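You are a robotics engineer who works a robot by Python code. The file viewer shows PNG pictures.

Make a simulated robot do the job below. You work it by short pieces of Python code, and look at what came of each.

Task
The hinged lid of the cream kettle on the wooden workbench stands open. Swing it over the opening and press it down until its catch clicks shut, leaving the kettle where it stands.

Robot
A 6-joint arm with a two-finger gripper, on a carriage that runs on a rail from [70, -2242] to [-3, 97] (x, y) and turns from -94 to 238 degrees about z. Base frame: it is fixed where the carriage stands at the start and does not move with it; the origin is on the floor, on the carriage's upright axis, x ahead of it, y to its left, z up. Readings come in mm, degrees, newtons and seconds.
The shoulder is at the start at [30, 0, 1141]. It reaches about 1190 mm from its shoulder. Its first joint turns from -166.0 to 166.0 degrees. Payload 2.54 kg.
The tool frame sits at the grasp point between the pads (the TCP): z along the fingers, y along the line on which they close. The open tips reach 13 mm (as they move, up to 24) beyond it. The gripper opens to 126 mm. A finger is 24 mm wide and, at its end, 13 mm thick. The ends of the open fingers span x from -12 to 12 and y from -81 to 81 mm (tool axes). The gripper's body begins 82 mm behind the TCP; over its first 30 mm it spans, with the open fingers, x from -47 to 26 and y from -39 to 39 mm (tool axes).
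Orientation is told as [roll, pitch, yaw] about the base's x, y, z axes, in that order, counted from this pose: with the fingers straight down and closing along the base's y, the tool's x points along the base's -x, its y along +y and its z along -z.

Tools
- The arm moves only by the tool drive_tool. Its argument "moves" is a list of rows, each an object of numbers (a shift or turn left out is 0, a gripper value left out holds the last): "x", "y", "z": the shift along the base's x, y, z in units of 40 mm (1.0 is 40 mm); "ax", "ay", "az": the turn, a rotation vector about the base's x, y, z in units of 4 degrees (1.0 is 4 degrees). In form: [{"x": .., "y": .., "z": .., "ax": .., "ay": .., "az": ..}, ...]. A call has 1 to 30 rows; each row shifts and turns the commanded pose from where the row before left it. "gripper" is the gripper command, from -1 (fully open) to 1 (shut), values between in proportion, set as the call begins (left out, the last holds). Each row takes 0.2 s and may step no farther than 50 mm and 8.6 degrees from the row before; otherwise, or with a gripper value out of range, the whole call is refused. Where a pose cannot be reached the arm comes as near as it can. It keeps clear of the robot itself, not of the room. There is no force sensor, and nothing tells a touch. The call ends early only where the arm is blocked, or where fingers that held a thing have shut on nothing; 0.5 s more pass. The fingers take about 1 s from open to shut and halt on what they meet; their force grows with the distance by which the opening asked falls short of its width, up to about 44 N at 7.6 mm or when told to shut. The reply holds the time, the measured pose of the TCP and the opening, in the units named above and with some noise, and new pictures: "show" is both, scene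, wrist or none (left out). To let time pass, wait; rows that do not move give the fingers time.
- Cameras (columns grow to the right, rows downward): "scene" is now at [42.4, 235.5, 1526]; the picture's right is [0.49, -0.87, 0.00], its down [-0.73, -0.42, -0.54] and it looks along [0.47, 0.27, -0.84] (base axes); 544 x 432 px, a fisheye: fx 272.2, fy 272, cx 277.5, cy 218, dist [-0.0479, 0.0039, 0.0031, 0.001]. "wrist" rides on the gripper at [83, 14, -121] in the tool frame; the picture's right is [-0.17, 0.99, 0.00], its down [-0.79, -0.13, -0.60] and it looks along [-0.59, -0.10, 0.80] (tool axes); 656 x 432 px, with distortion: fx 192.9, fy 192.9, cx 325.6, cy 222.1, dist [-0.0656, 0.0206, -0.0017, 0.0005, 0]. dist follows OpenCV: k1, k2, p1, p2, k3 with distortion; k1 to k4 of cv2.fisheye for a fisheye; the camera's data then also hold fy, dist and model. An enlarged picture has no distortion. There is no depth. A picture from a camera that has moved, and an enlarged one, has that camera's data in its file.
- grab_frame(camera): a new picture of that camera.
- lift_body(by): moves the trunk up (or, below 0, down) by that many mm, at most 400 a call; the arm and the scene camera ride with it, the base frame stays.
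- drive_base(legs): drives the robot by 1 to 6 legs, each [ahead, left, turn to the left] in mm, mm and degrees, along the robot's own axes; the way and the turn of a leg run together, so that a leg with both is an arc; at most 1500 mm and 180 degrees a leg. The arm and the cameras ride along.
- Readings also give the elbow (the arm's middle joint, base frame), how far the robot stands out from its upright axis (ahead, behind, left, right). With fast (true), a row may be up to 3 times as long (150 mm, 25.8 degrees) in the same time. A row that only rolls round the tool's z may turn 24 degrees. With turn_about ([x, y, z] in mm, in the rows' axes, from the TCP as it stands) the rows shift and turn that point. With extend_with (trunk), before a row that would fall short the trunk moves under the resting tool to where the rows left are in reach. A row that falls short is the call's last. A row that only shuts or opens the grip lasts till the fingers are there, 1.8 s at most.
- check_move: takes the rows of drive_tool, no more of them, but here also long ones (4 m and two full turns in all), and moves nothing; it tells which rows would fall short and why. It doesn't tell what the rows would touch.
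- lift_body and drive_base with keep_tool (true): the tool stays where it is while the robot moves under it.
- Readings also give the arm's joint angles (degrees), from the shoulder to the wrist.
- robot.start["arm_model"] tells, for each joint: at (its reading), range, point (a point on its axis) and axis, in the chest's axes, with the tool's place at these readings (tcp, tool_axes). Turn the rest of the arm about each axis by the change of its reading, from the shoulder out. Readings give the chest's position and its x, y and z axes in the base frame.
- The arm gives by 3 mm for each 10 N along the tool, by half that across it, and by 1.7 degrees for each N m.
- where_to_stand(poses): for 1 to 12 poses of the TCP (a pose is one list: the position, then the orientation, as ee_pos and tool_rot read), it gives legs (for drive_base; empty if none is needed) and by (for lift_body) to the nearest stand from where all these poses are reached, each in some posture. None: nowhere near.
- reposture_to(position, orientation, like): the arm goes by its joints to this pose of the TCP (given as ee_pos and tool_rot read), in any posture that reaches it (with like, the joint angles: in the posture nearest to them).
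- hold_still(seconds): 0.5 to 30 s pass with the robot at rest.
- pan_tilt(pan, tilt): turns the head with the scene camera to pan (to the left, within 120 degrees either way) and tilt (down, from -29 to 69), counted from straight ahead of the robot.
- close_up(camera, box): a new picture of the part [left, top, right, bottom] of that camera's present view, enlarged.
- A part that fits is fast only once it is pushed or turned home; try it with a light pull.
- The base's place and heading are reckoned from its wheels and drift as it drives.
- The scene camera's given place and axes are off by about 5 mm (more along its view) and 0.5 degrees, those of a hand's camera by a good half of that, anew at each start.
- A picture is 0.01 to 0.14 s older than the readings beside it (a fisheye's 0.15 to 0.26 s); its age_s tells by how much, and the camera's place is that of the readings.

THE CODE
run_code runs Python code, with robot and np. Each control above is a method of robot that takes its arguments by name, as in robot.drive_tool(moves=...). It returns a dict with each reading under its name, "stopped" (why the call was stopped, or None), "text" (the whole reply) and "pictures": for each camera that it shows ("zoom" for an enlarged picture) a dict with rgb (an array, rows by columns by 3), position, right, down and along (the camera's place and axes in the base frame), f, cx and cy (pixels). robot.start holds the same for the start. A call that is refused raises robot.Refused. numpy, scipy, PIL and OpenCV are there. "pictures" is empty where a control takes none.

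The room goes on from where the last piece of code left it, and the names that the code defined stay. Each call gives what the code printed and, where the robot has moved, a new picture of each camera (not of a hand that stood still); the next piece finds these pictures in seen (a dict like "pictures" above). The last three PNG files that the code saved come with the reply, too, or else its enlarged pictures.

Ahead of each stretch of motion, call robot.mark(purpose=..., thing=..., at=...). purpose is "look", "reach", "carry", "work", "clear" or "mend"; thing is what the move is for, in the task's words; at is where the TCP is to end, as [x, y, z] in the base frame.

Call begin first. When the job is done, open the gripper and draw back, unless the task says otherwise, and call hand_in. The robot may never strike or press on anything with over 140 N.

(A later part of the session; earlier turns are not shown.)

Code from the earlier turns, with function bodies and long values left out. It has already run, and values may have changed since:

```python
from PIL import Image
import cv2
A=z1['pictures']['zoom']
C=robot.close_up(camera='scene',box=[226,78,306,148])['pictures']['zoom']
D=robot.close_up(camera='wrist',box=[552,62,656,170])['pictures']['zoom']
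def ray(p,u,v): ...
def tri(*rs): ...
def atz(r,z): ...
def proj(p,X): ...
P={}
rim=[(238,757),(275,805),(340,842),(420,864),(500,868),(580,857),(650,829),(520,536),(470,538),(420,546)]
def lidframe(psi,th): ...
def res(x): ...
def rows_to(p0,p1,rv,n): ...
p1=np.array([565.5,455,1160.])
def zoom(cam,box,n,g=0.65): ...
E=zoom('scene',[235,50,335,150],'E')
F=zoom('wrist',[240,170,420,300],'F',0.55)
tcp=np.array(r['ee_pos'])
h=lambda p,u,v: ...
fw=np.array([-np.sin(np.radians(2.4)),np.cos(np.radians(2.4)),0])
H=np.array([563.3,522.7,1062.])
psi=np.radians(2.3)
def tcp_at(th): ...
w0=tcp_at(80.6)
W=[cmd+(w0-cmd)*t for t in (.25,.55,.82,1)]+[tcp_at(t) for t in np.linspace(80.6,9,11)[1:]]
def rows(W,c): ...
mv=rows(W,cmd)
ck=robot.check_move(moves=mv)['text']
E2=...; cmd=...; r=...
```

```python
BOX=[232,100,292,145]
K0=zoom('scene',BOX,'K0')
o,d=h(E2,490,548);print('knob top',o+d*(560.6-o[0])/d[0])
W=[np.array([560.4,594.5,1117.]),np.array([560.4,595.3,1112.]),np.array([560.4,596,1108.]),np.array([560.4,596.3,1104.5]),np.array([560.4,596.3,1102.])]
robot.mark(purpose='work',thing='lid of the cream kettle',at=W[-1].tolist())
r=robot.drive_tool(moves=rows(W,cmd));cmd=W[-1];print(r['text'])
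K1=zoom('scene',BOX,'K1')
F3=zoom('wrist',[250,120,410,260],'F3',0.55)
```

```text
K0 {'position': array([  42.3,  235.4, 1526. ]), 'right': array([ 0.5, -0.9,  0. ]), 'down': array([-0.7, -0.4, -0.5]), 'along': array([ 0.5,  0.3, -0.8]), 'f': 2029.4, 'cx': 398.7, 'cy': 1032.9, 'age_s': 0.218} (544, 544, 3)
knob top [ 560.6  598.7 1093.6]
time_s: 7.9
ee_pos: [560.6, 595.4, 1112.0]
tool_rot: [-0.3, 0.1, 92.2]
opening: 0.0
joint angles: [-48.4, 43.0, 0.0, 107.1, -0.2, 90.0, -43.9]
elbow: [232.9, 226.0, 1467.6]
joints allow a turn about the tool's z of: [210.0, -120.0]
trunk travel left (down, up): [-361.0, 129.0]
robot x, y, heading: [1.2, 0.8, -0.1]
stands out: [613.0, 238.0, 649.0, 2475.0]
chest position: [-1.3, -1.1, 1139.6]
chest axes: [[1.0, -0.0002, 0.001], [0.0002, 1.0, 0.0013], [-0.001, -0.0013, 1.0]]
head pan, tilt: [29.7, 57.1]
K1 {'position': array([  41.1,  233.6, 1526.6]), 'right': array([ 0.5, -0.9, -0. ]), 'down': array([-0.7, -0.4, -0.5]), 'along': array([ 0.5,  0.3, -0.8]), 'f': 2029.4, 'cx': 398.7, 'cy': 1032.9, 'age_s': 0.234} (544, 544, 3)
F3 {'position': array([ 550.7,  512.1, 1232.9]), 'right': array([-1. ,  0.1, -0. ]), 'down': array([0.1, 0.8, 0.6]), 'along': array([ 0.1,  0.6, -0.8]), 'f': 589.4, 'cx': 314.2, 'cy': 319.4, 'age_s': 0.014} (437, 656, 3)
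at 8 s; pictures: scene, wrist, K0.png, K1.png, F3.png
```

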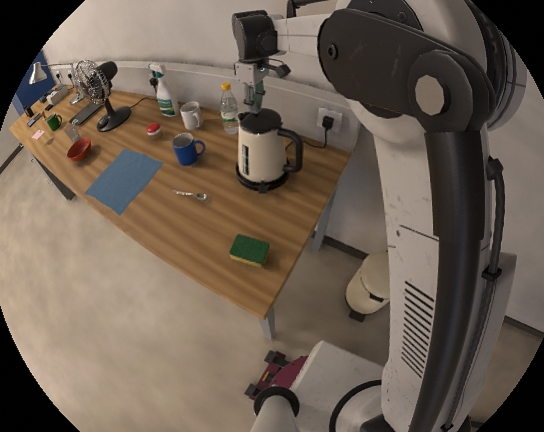

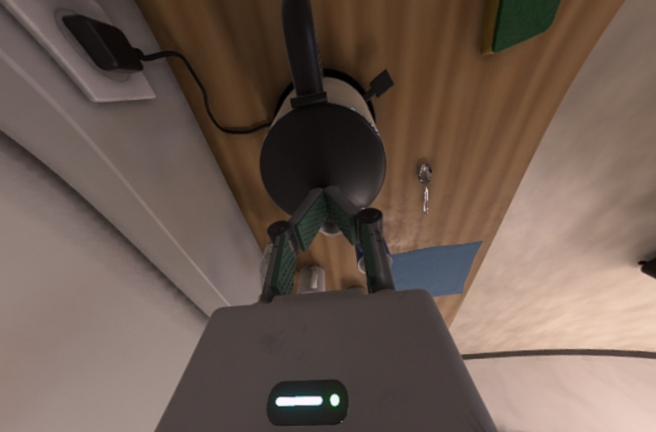

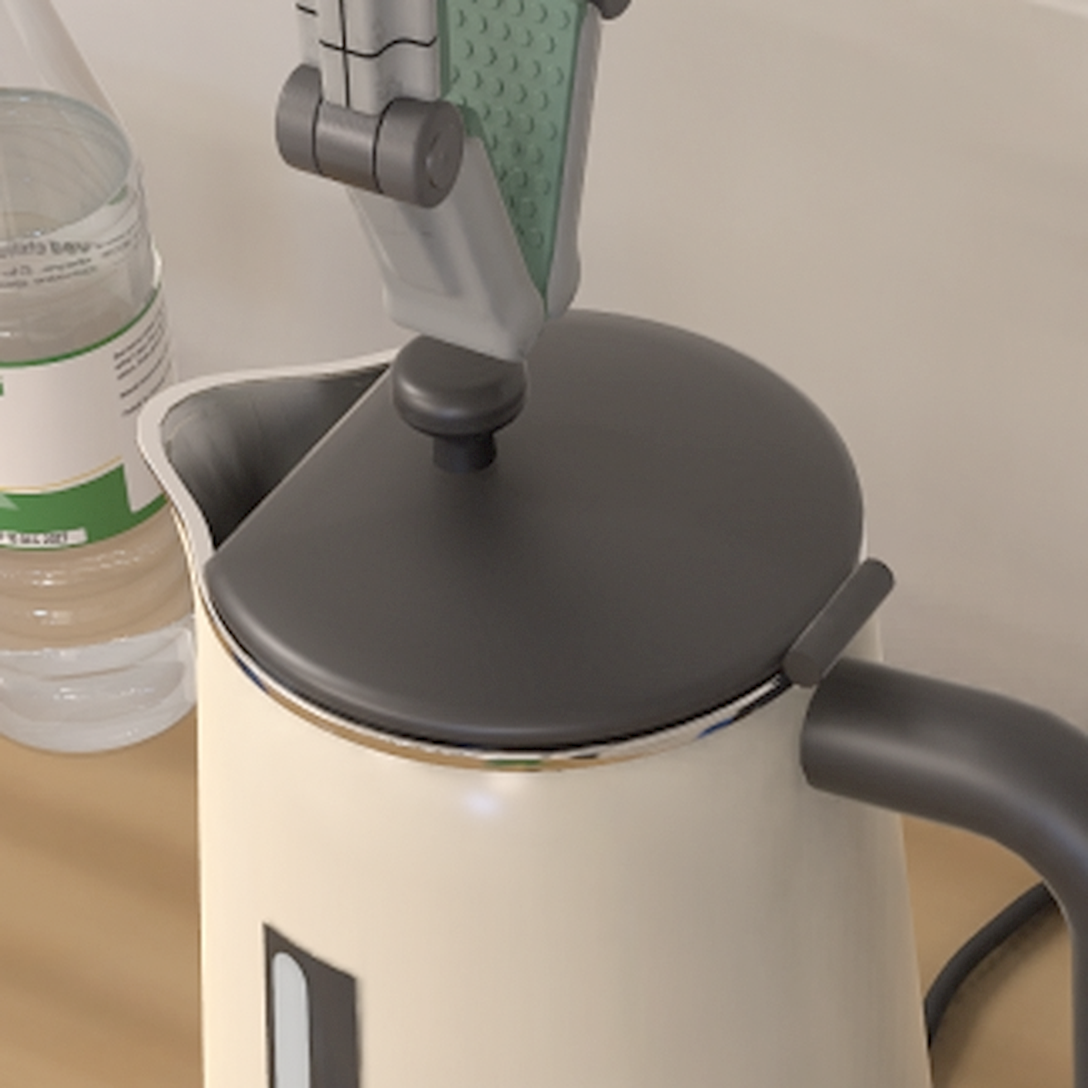

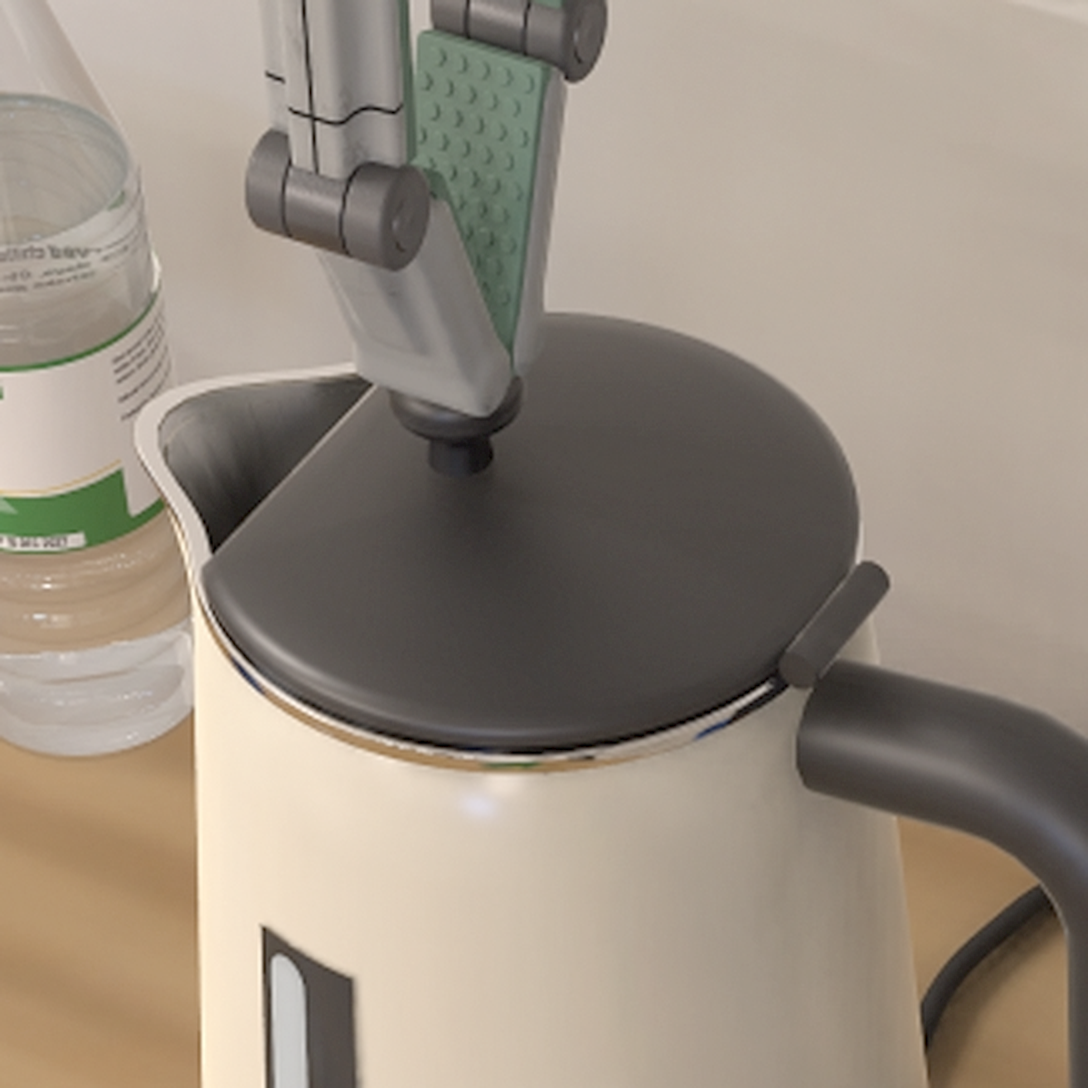

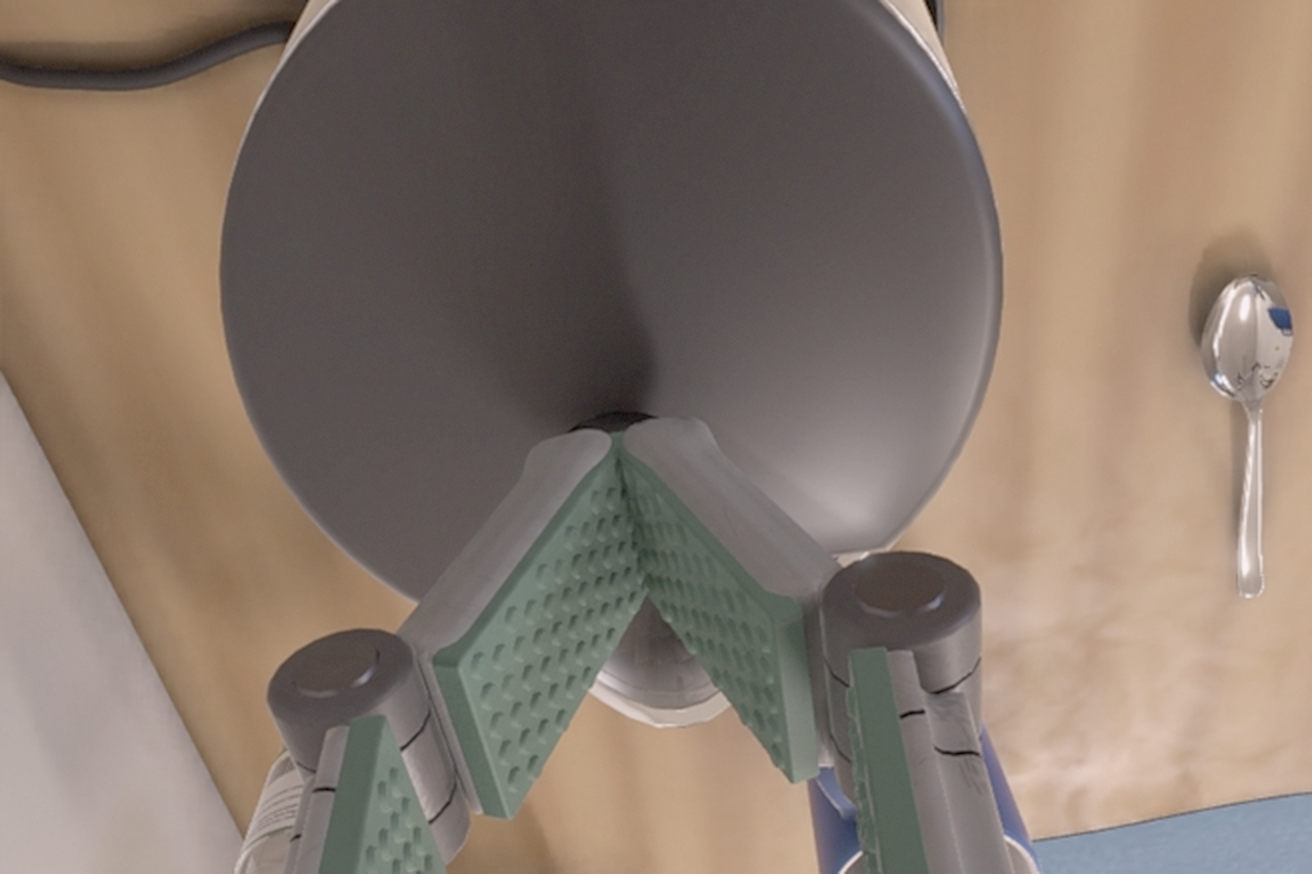

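```python
def gray(p): return cv2.cvtColor(p['rgb'],cv2.COLOR_RGB2GRAY).astype(np.float32)
def shift(p,q,box):
    l,t,rr,b=[int(v/2) for v in box]
    a=cv2.GaussianBlur(gray(p),(0,0),1)[t:b,l:rr];c=cv2.GaussianBlur(gray(q),(0,0),1)
    M=np.array([[1,0,l-2],[0,1,t+2]],np.float32)
    cc,M=cv2.findTransformECC(a,c,M,cv2.MOTION_TRANSLATION,(3,200,1e-7),None,1)
    return np.round([M[0,2]-l,M[1,2]-t,cc],3).tolist()
for n,b in {'spout':(125,370,260,500),'gauge':(240,900,380,1060),'hinge':(790,545,910,690),'knob':(400,415,520,490),'lidfar':(620,300,870,520),'lidcorner':(200,500,290,600)}.items():
    print(n,shift(K0,K1,b))
def avg(cam,box,n=6):
    ps=[robot.close_up(camera=cam,box=box)['pictures']['zoom'] for i in range(n)]
    p=dict(ps[0]);p['rgb']=np.mean([q['rgb'] for q in ps],0).astype(np.uint8);return p
K2=avg('scene',BOX)
def crop(p,box,s,n,g=.6):
    im=Image.fromarray(p['rgb']).crop(box);im=im.resize((im.width*s,im.height*s),Image.BICUBIC).point(lambda v:int(255*(v/255)**g));im.save(n);return im
crop(K2,(60,140,460,410),4,'K2.png');crop(K0,(60,140,460,410),4,'K0b.png')
```

```text
spout [-0.993, 1.998, 0.999]
gauge [-1.235, 0.987, 0.999]
hinge [-2.252, 1.166, 0.999]
knob [-1.921, 1.735, 0.993]
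lidfar [-2.066, 1.713, 1.0]
lidcorner [-1.29, 1.574, 0.999]
at 8 s; pictures: K2.png, K0b.png
```

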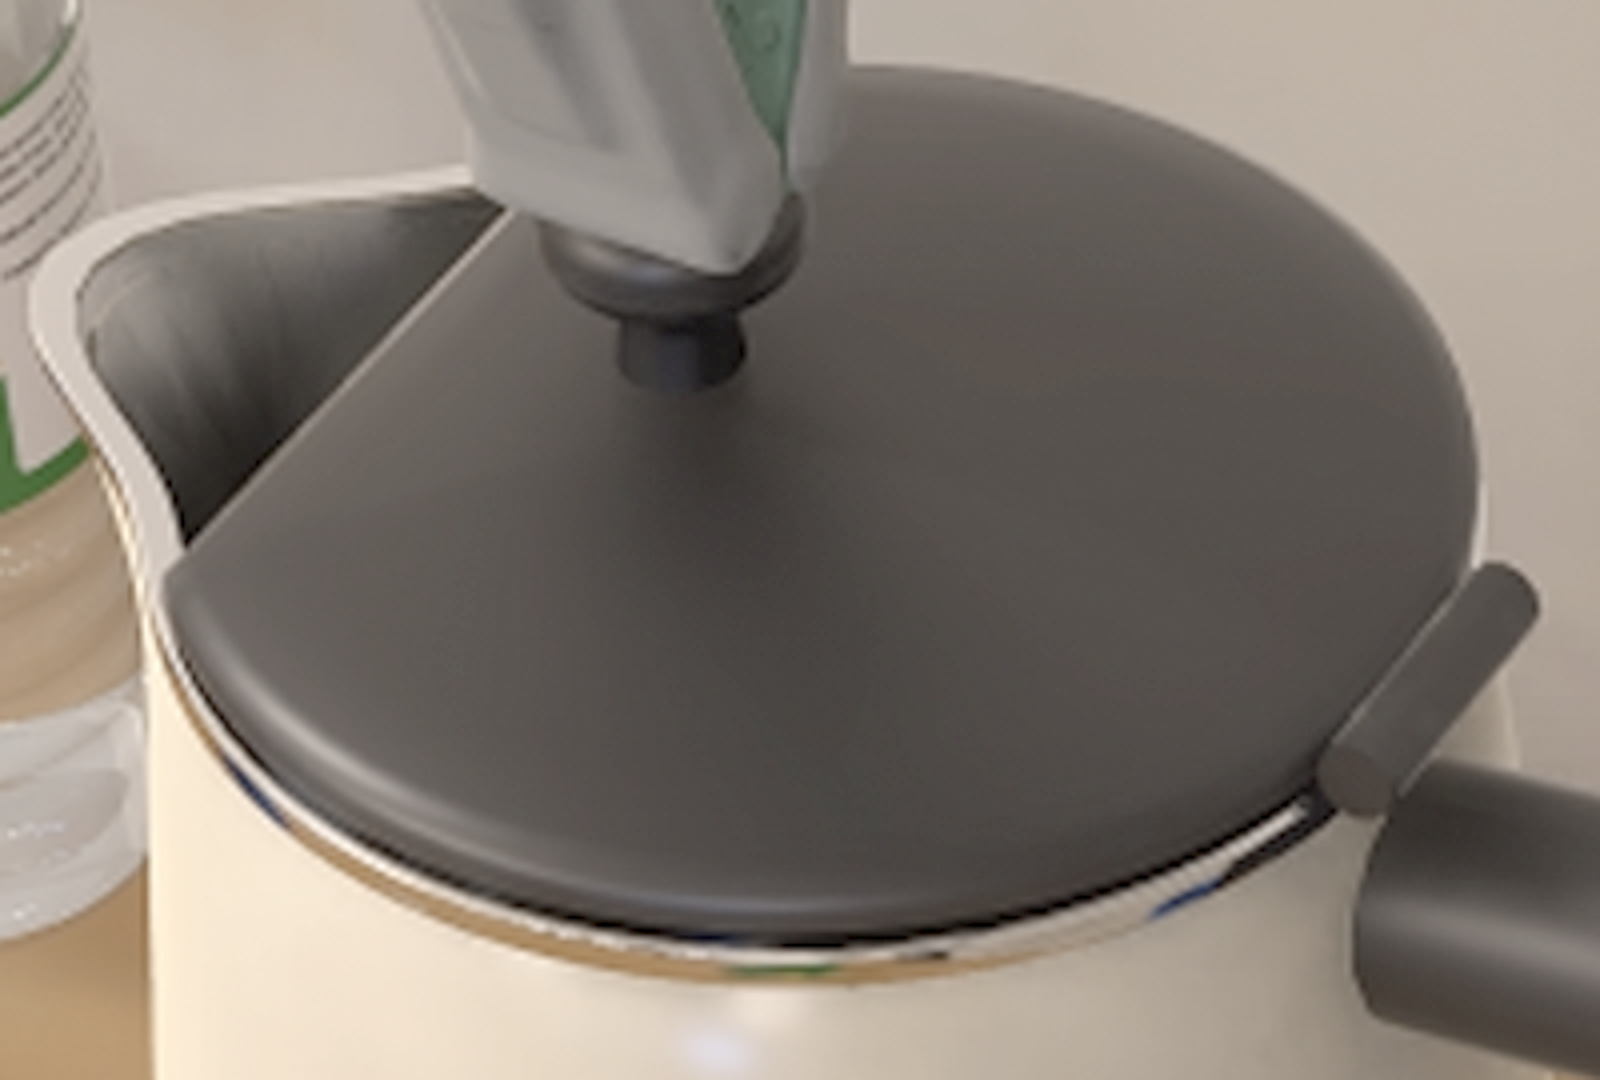

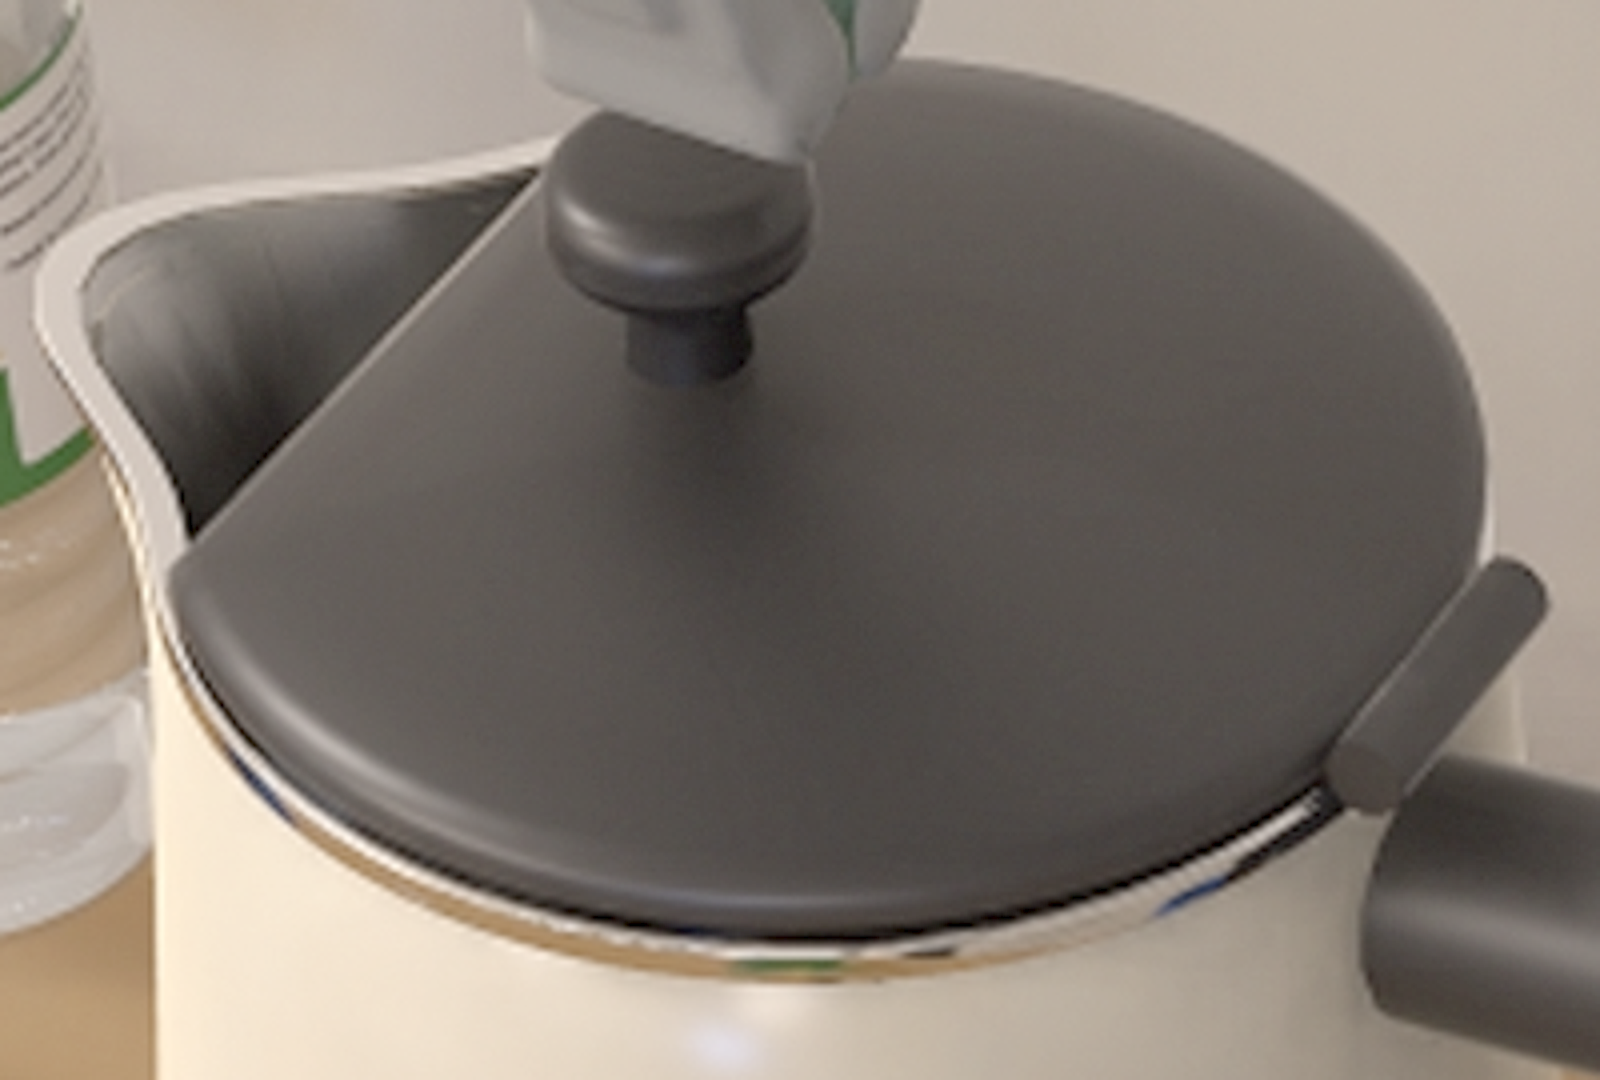

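```python
z0=1066.5
R_=np.array([atz(ray(C,u/2,v/2),z0) for u,v in rim])
s_=np.linalg.lstsq(np.c_[2*R_[:,:2],np.ones(len(R_))],(R_[:,:2]**2).sum(1),rcond=None)[0]
rr=np.sqrt(s_[2]+s_[0]**2+s_[1]**2);print(s_[:2],rr)
def unwrap(p,R):
    ph=np.radians(np.linspace(130,265,1350));zz=np.linspace(z0+12,z0-10,330)
    PH,ZZ=np.meshgrid(ph,zz)
    X=np.stack([s_[0]+R*np.cos(PH),s_[1]+R*np.sin(PH),ZZ],-1).reshape(-1,3)
    q=proj(p,X).reshape(330,1350,2).astype(np.float32)
    return cv2.remap(p['rgb'],q[...,0],q[...,1],cv2.INTER_CUBIC)
U=np.vstack([unwrap(p,rr+1) for p in (C,K0,K2)])
Image.fromarray(U).point(lambda v:int(255*(v/255)**.55)).save('U.png')
F4=zoom('wrist',[245,75,400,245],'F4',0.55)
```

```text
[560.  584.9] 57.5930642648236
F4 {'position': array([ 550.7,  512.1, 1232.9]), 'right': array([-1. ,  0.1, -0. ]), 'down': array([0.1, 0.8, 0.6]), 'along': array([ 0.1,  0.6, -0.8]), 'f': 479.9, 'cx': 336.3, 'cy': 379.4, 'age_s': 0.014} (437, 656, 3)
at 8 s; pictures: U.png, F4.png
```

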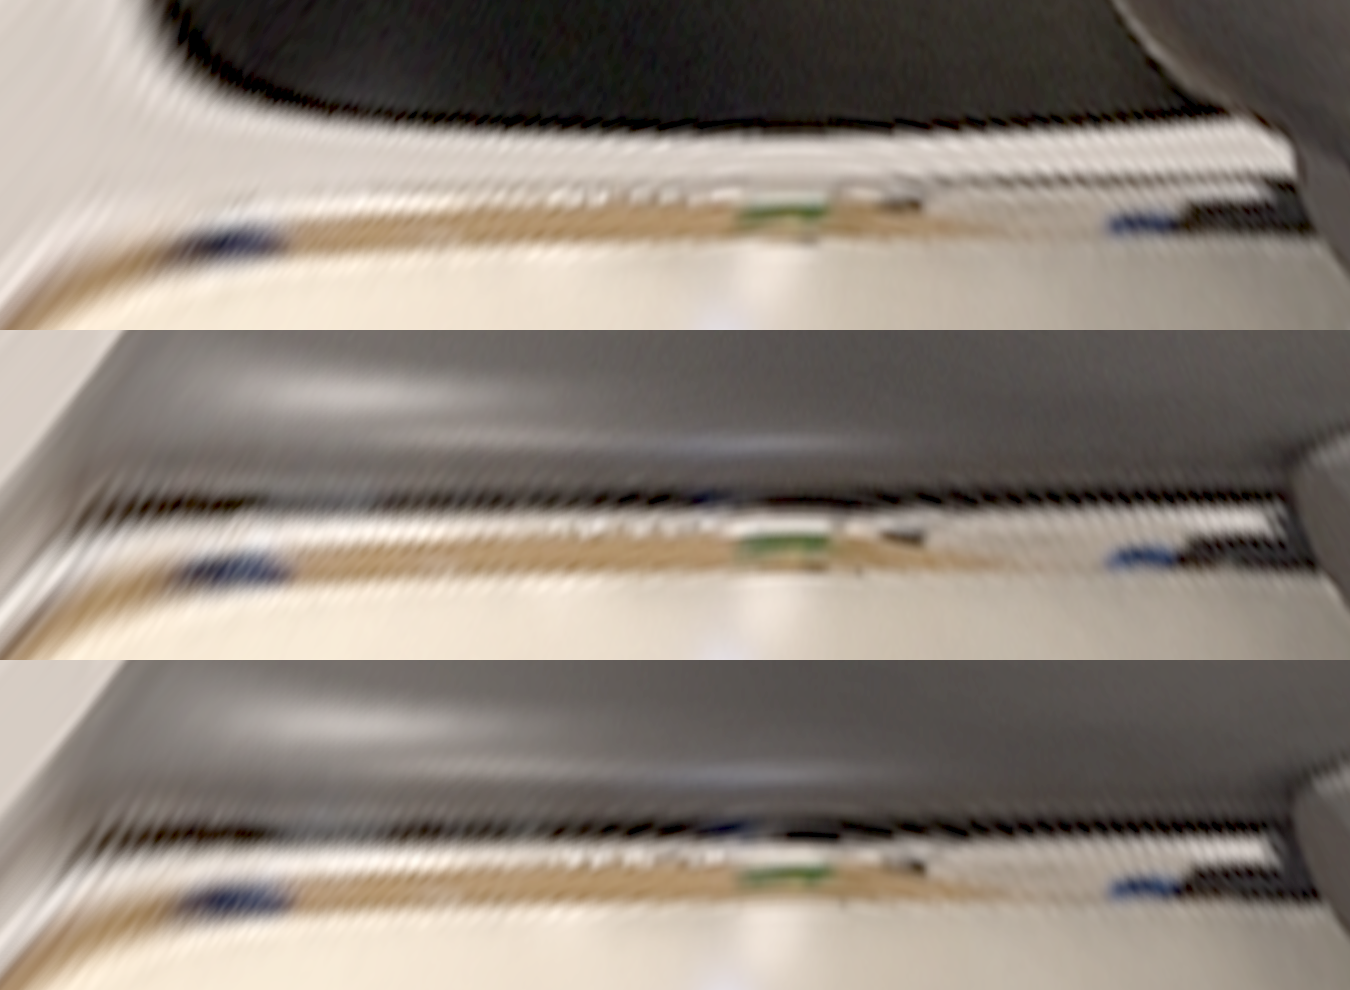

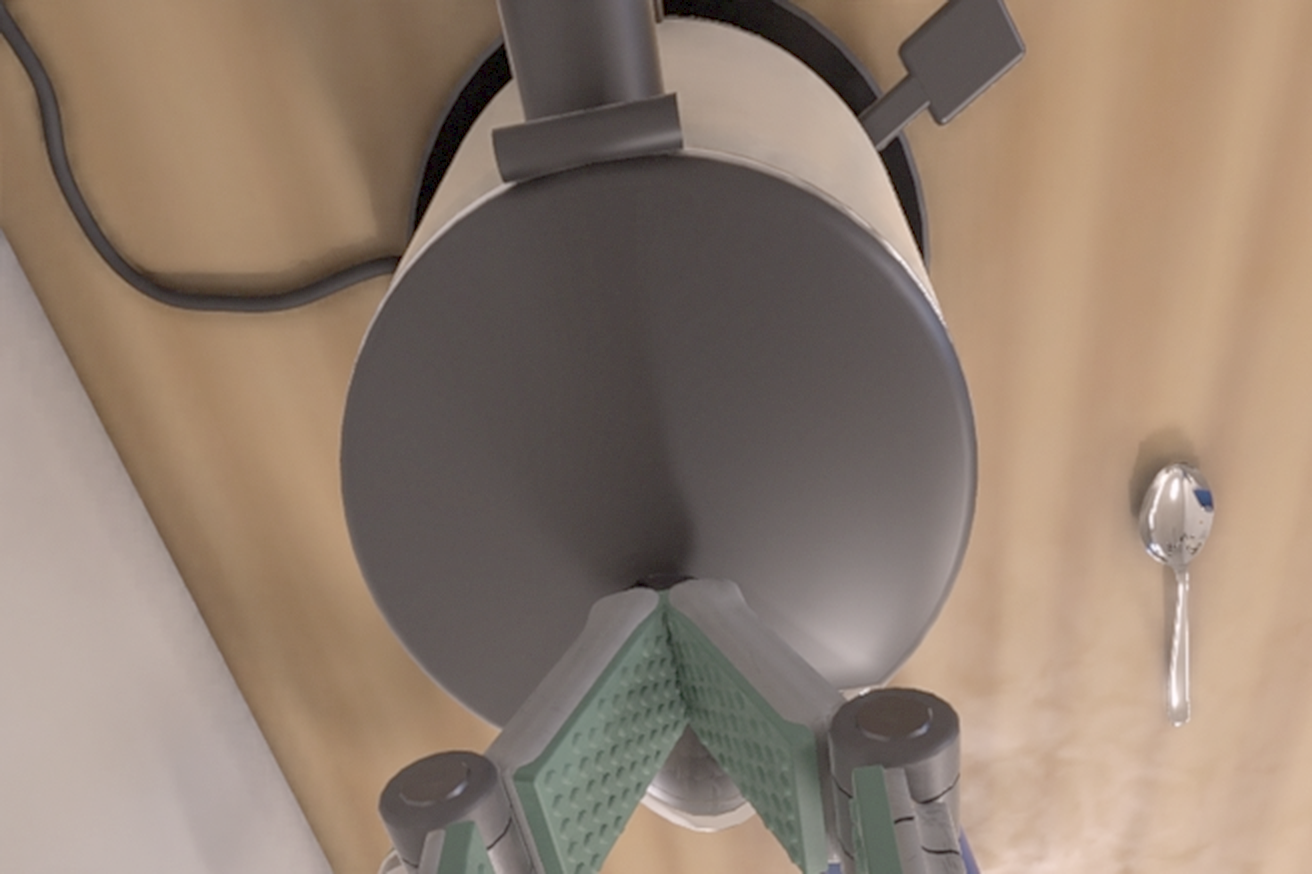

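```python
W=[cmd+[0,0,8],cmd+[0,-1,22],cmd+[0,-5,45]]
robot.mark(purpose='clear',thing='lid of the cream kettle',at=W[-1].tolist())
r=robot.drive_tool(moves=rows(W,cmd));cmd=W[-1];print(r['text'])
K3=zoom('scene',BOX,'K3')
for n,b in {'spout':(125,370,260,500),'gauge':(240,900,380,1060),'hinge':(790,545,910,690),'knob':(400,415,520,490),'lidfar':(620,300,870,520),'lidcorner':(200,500,290,600)}.items():
    print(n,shift(K0,K3,b))
```

```text
time_s: 9.0
ee_pos: [558.0, 593.3, 1147.7]
tool_rot: [0.0, 0.1, 92.3]
opening: 0.0
joint angles: [-48.3, 40.9, 0.0, 103.4, -0.1, 90.1, -43.9]
elbow: [223.9, 218.5, 1479.2]
joints allow a turn about the tool's z of: [210.0, -120.0]
trunk travel left (down, up): [-361.0, 129.0]
robot x, y, heading: [1.2, 0.8, -0.1]
stands out: [612.0, 238.0, 647.0, 2476.0]
chest position: [0.5, -1.5, 1140.4]
chest axes: [[1.0, 0.0, 0.0], [0.0, 1.0, 0.0], [0.0, 0.0, 1.0]]
head pan, tilt: [29.7, 57.1]
K3 {'position': array([  42.4,  235.5, 1526. ]), 'right': array([ 0.5, -0.9,  0. ]), 'down': array([-0.7, -0.4, -0.5]), 'along': array([ 0.5,  0.3, -0.8]), 'f': 2029.4, 'cx': 398.7, 'cy': 1032.9, 'age_s': 0.217} (544, 544, 3)
spout [-0.131, 0.242, 1.0]
gauge [-0.235, 0.051, 1.0]
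hinge [-0.342, 0.085, 0.999]
knob [-0.428, 0.159, 0.998]
lidfar [-0.34, 0.131, 1.0]
lidcorner [-0.208, 0.139, 0.999]
at 9 s; pictures: scene, wrist, K3.png
```

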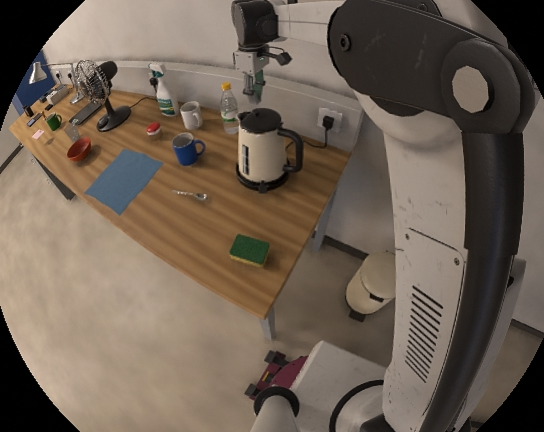

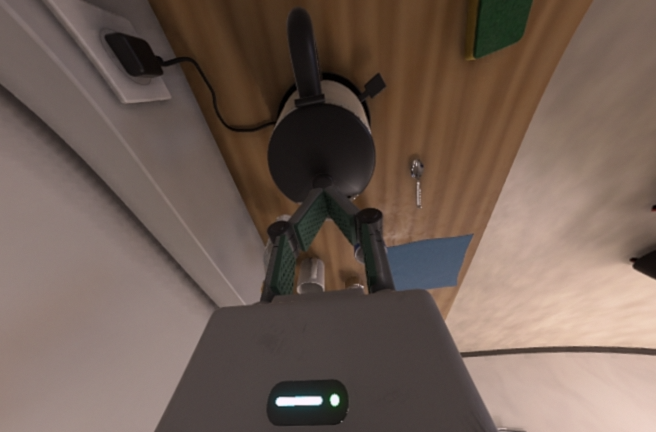

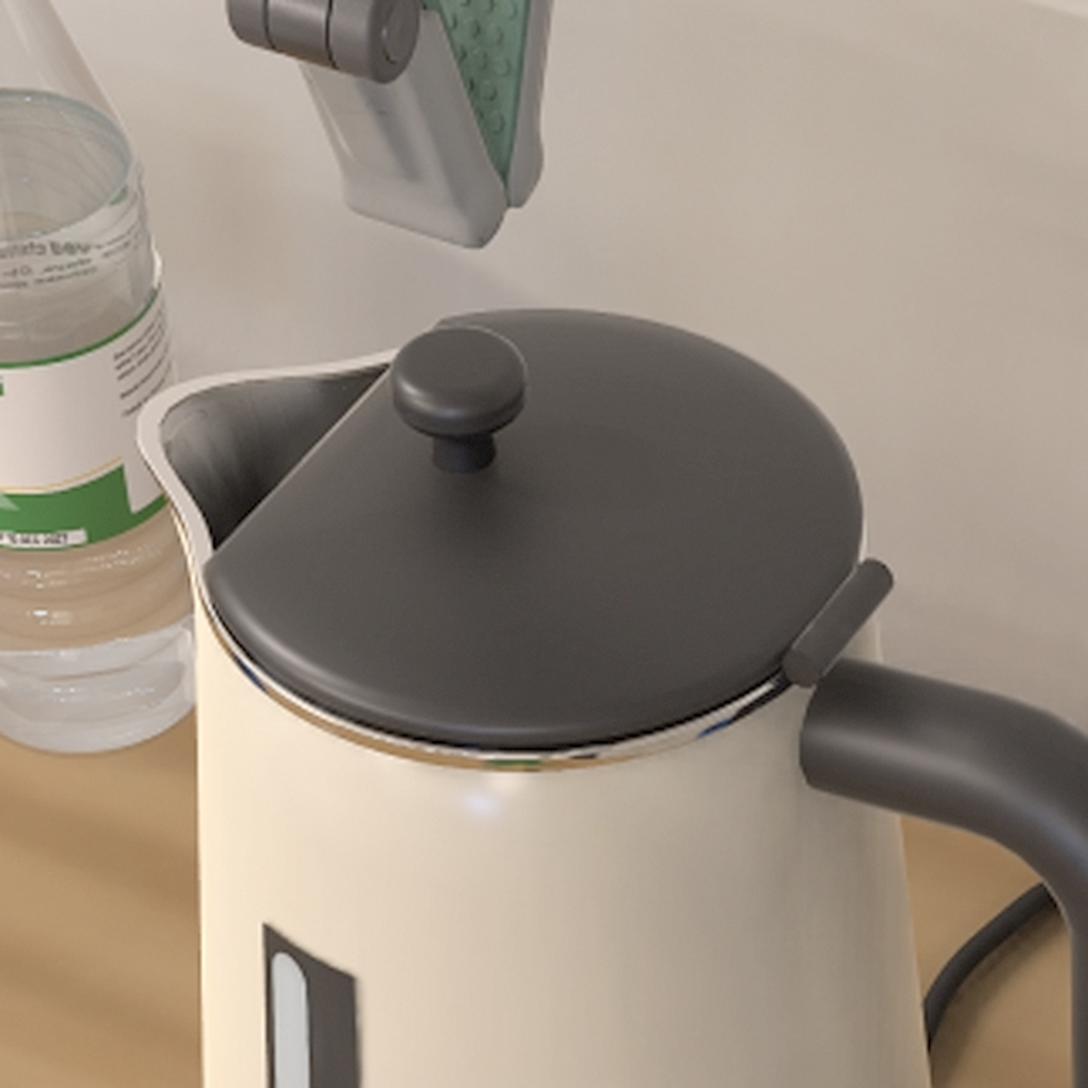

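```python
p2=np.array([535,490,1260.])
robot.mark(purpose='clear',thing='lid of the cream kettle',at=p2.tolist())
mv=[{k:float(v) for k,v in m.items()} for m in rows_to(cmd,p2,[0,0,0],6)]
r=robot.drive_tool(moves=mv,gripper=-1);print(r['text'])
A2=zoom('scene',[210,75,330,200],'A2',0.8)
for n,b in {'gauge':(330,640,420,920),'switch':(450,930,560,1060),'handle':(700,560,830,900),'bottle':(140,80,260,300)}.items():
    print(n,shift(A,A2,b))
```

```text
time_s: 10.9
ee_pos: [536.1, 489.2, 1258.5]
tool_rot: [-0.3, -0.1, 92.3]
opening: 124.7
joint angles: [-44.1, 25.5, 0.0, 96.9, 0.0, 89.8, -48.2]
elbow: [169.8, 135.2, 1541.7]
joints allow a turn about the tool's z of: [220.0, -120.0]
trunk travel left (down, up): [-361.0, 129.0]
robot x, y, heading: [1.2, 0.8, -0.1]
stands out: [617.0, 238.0, 542.0, 2476.0]
chest position: [0.5, -1.6, 1140.4]
chest axes: [[1.0, 0.0, 0.0], [0.0, 1.0, 0.0001], [0.0, -0.0001, 1.0]]
head pan, tilt: [29.7, 57.1]
A2 {'position': array([  42.4,  235.4, 1526. ]), 'right': array([ 0.5, -0.9,  0. ]), 'down': array([-0.7, -0.4, -0.5]), 'along': array([ 0.5,  0.3, -0.8]), 'f': 1007.2, 'cx': 305.1, 'cy': 610.8, 'age_s': 0.232} (544, 544, 3)
gauge [-0.136, 0.007, 1.0]
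switch [-0.145, 0.021, 1.0]
handle [-0.174, 0.03, 0.998]
bottle [-0.056, 0.031, 0.998]
at 11 s; pictures: scene, wrist, A2.png
```

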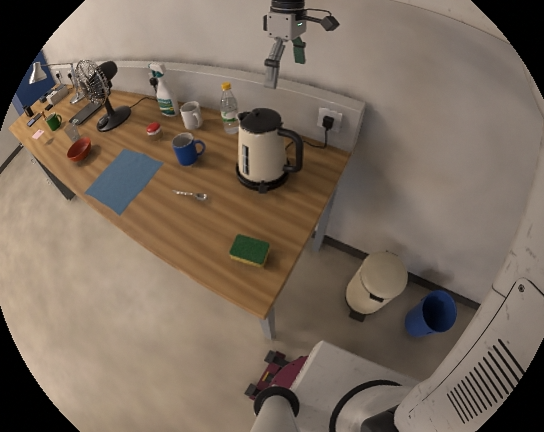

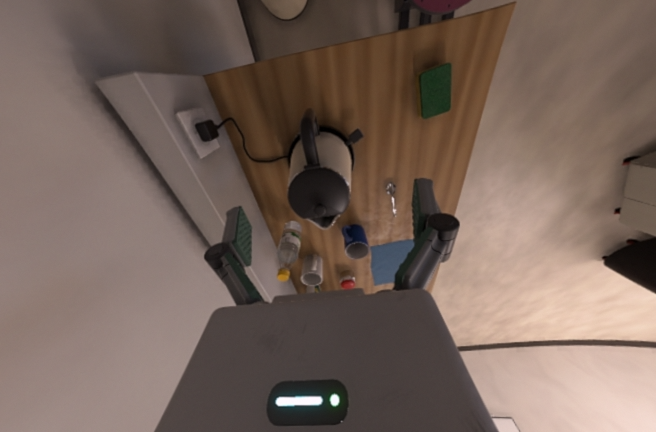

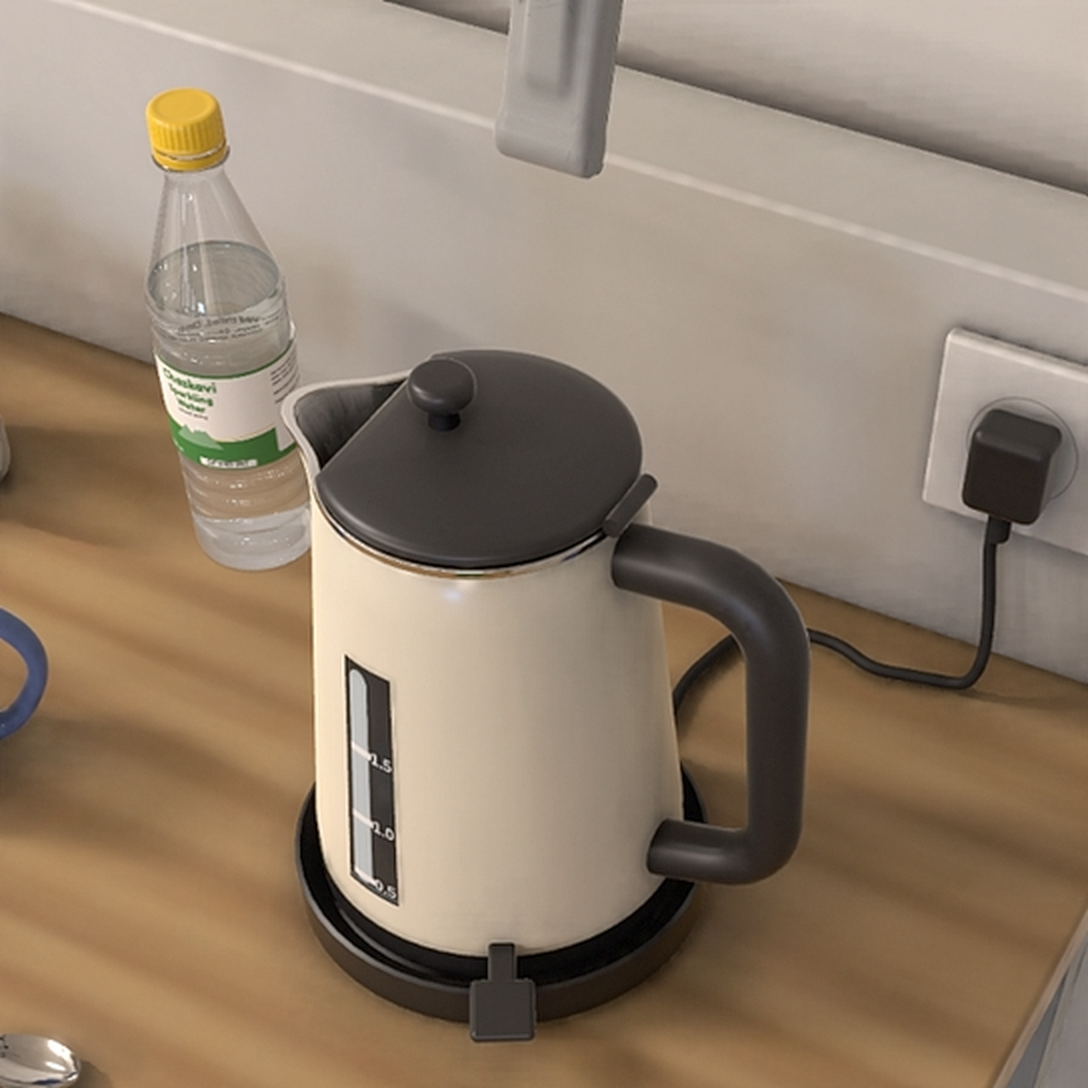

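Request:
hand_in()

```text
Handed in.
```

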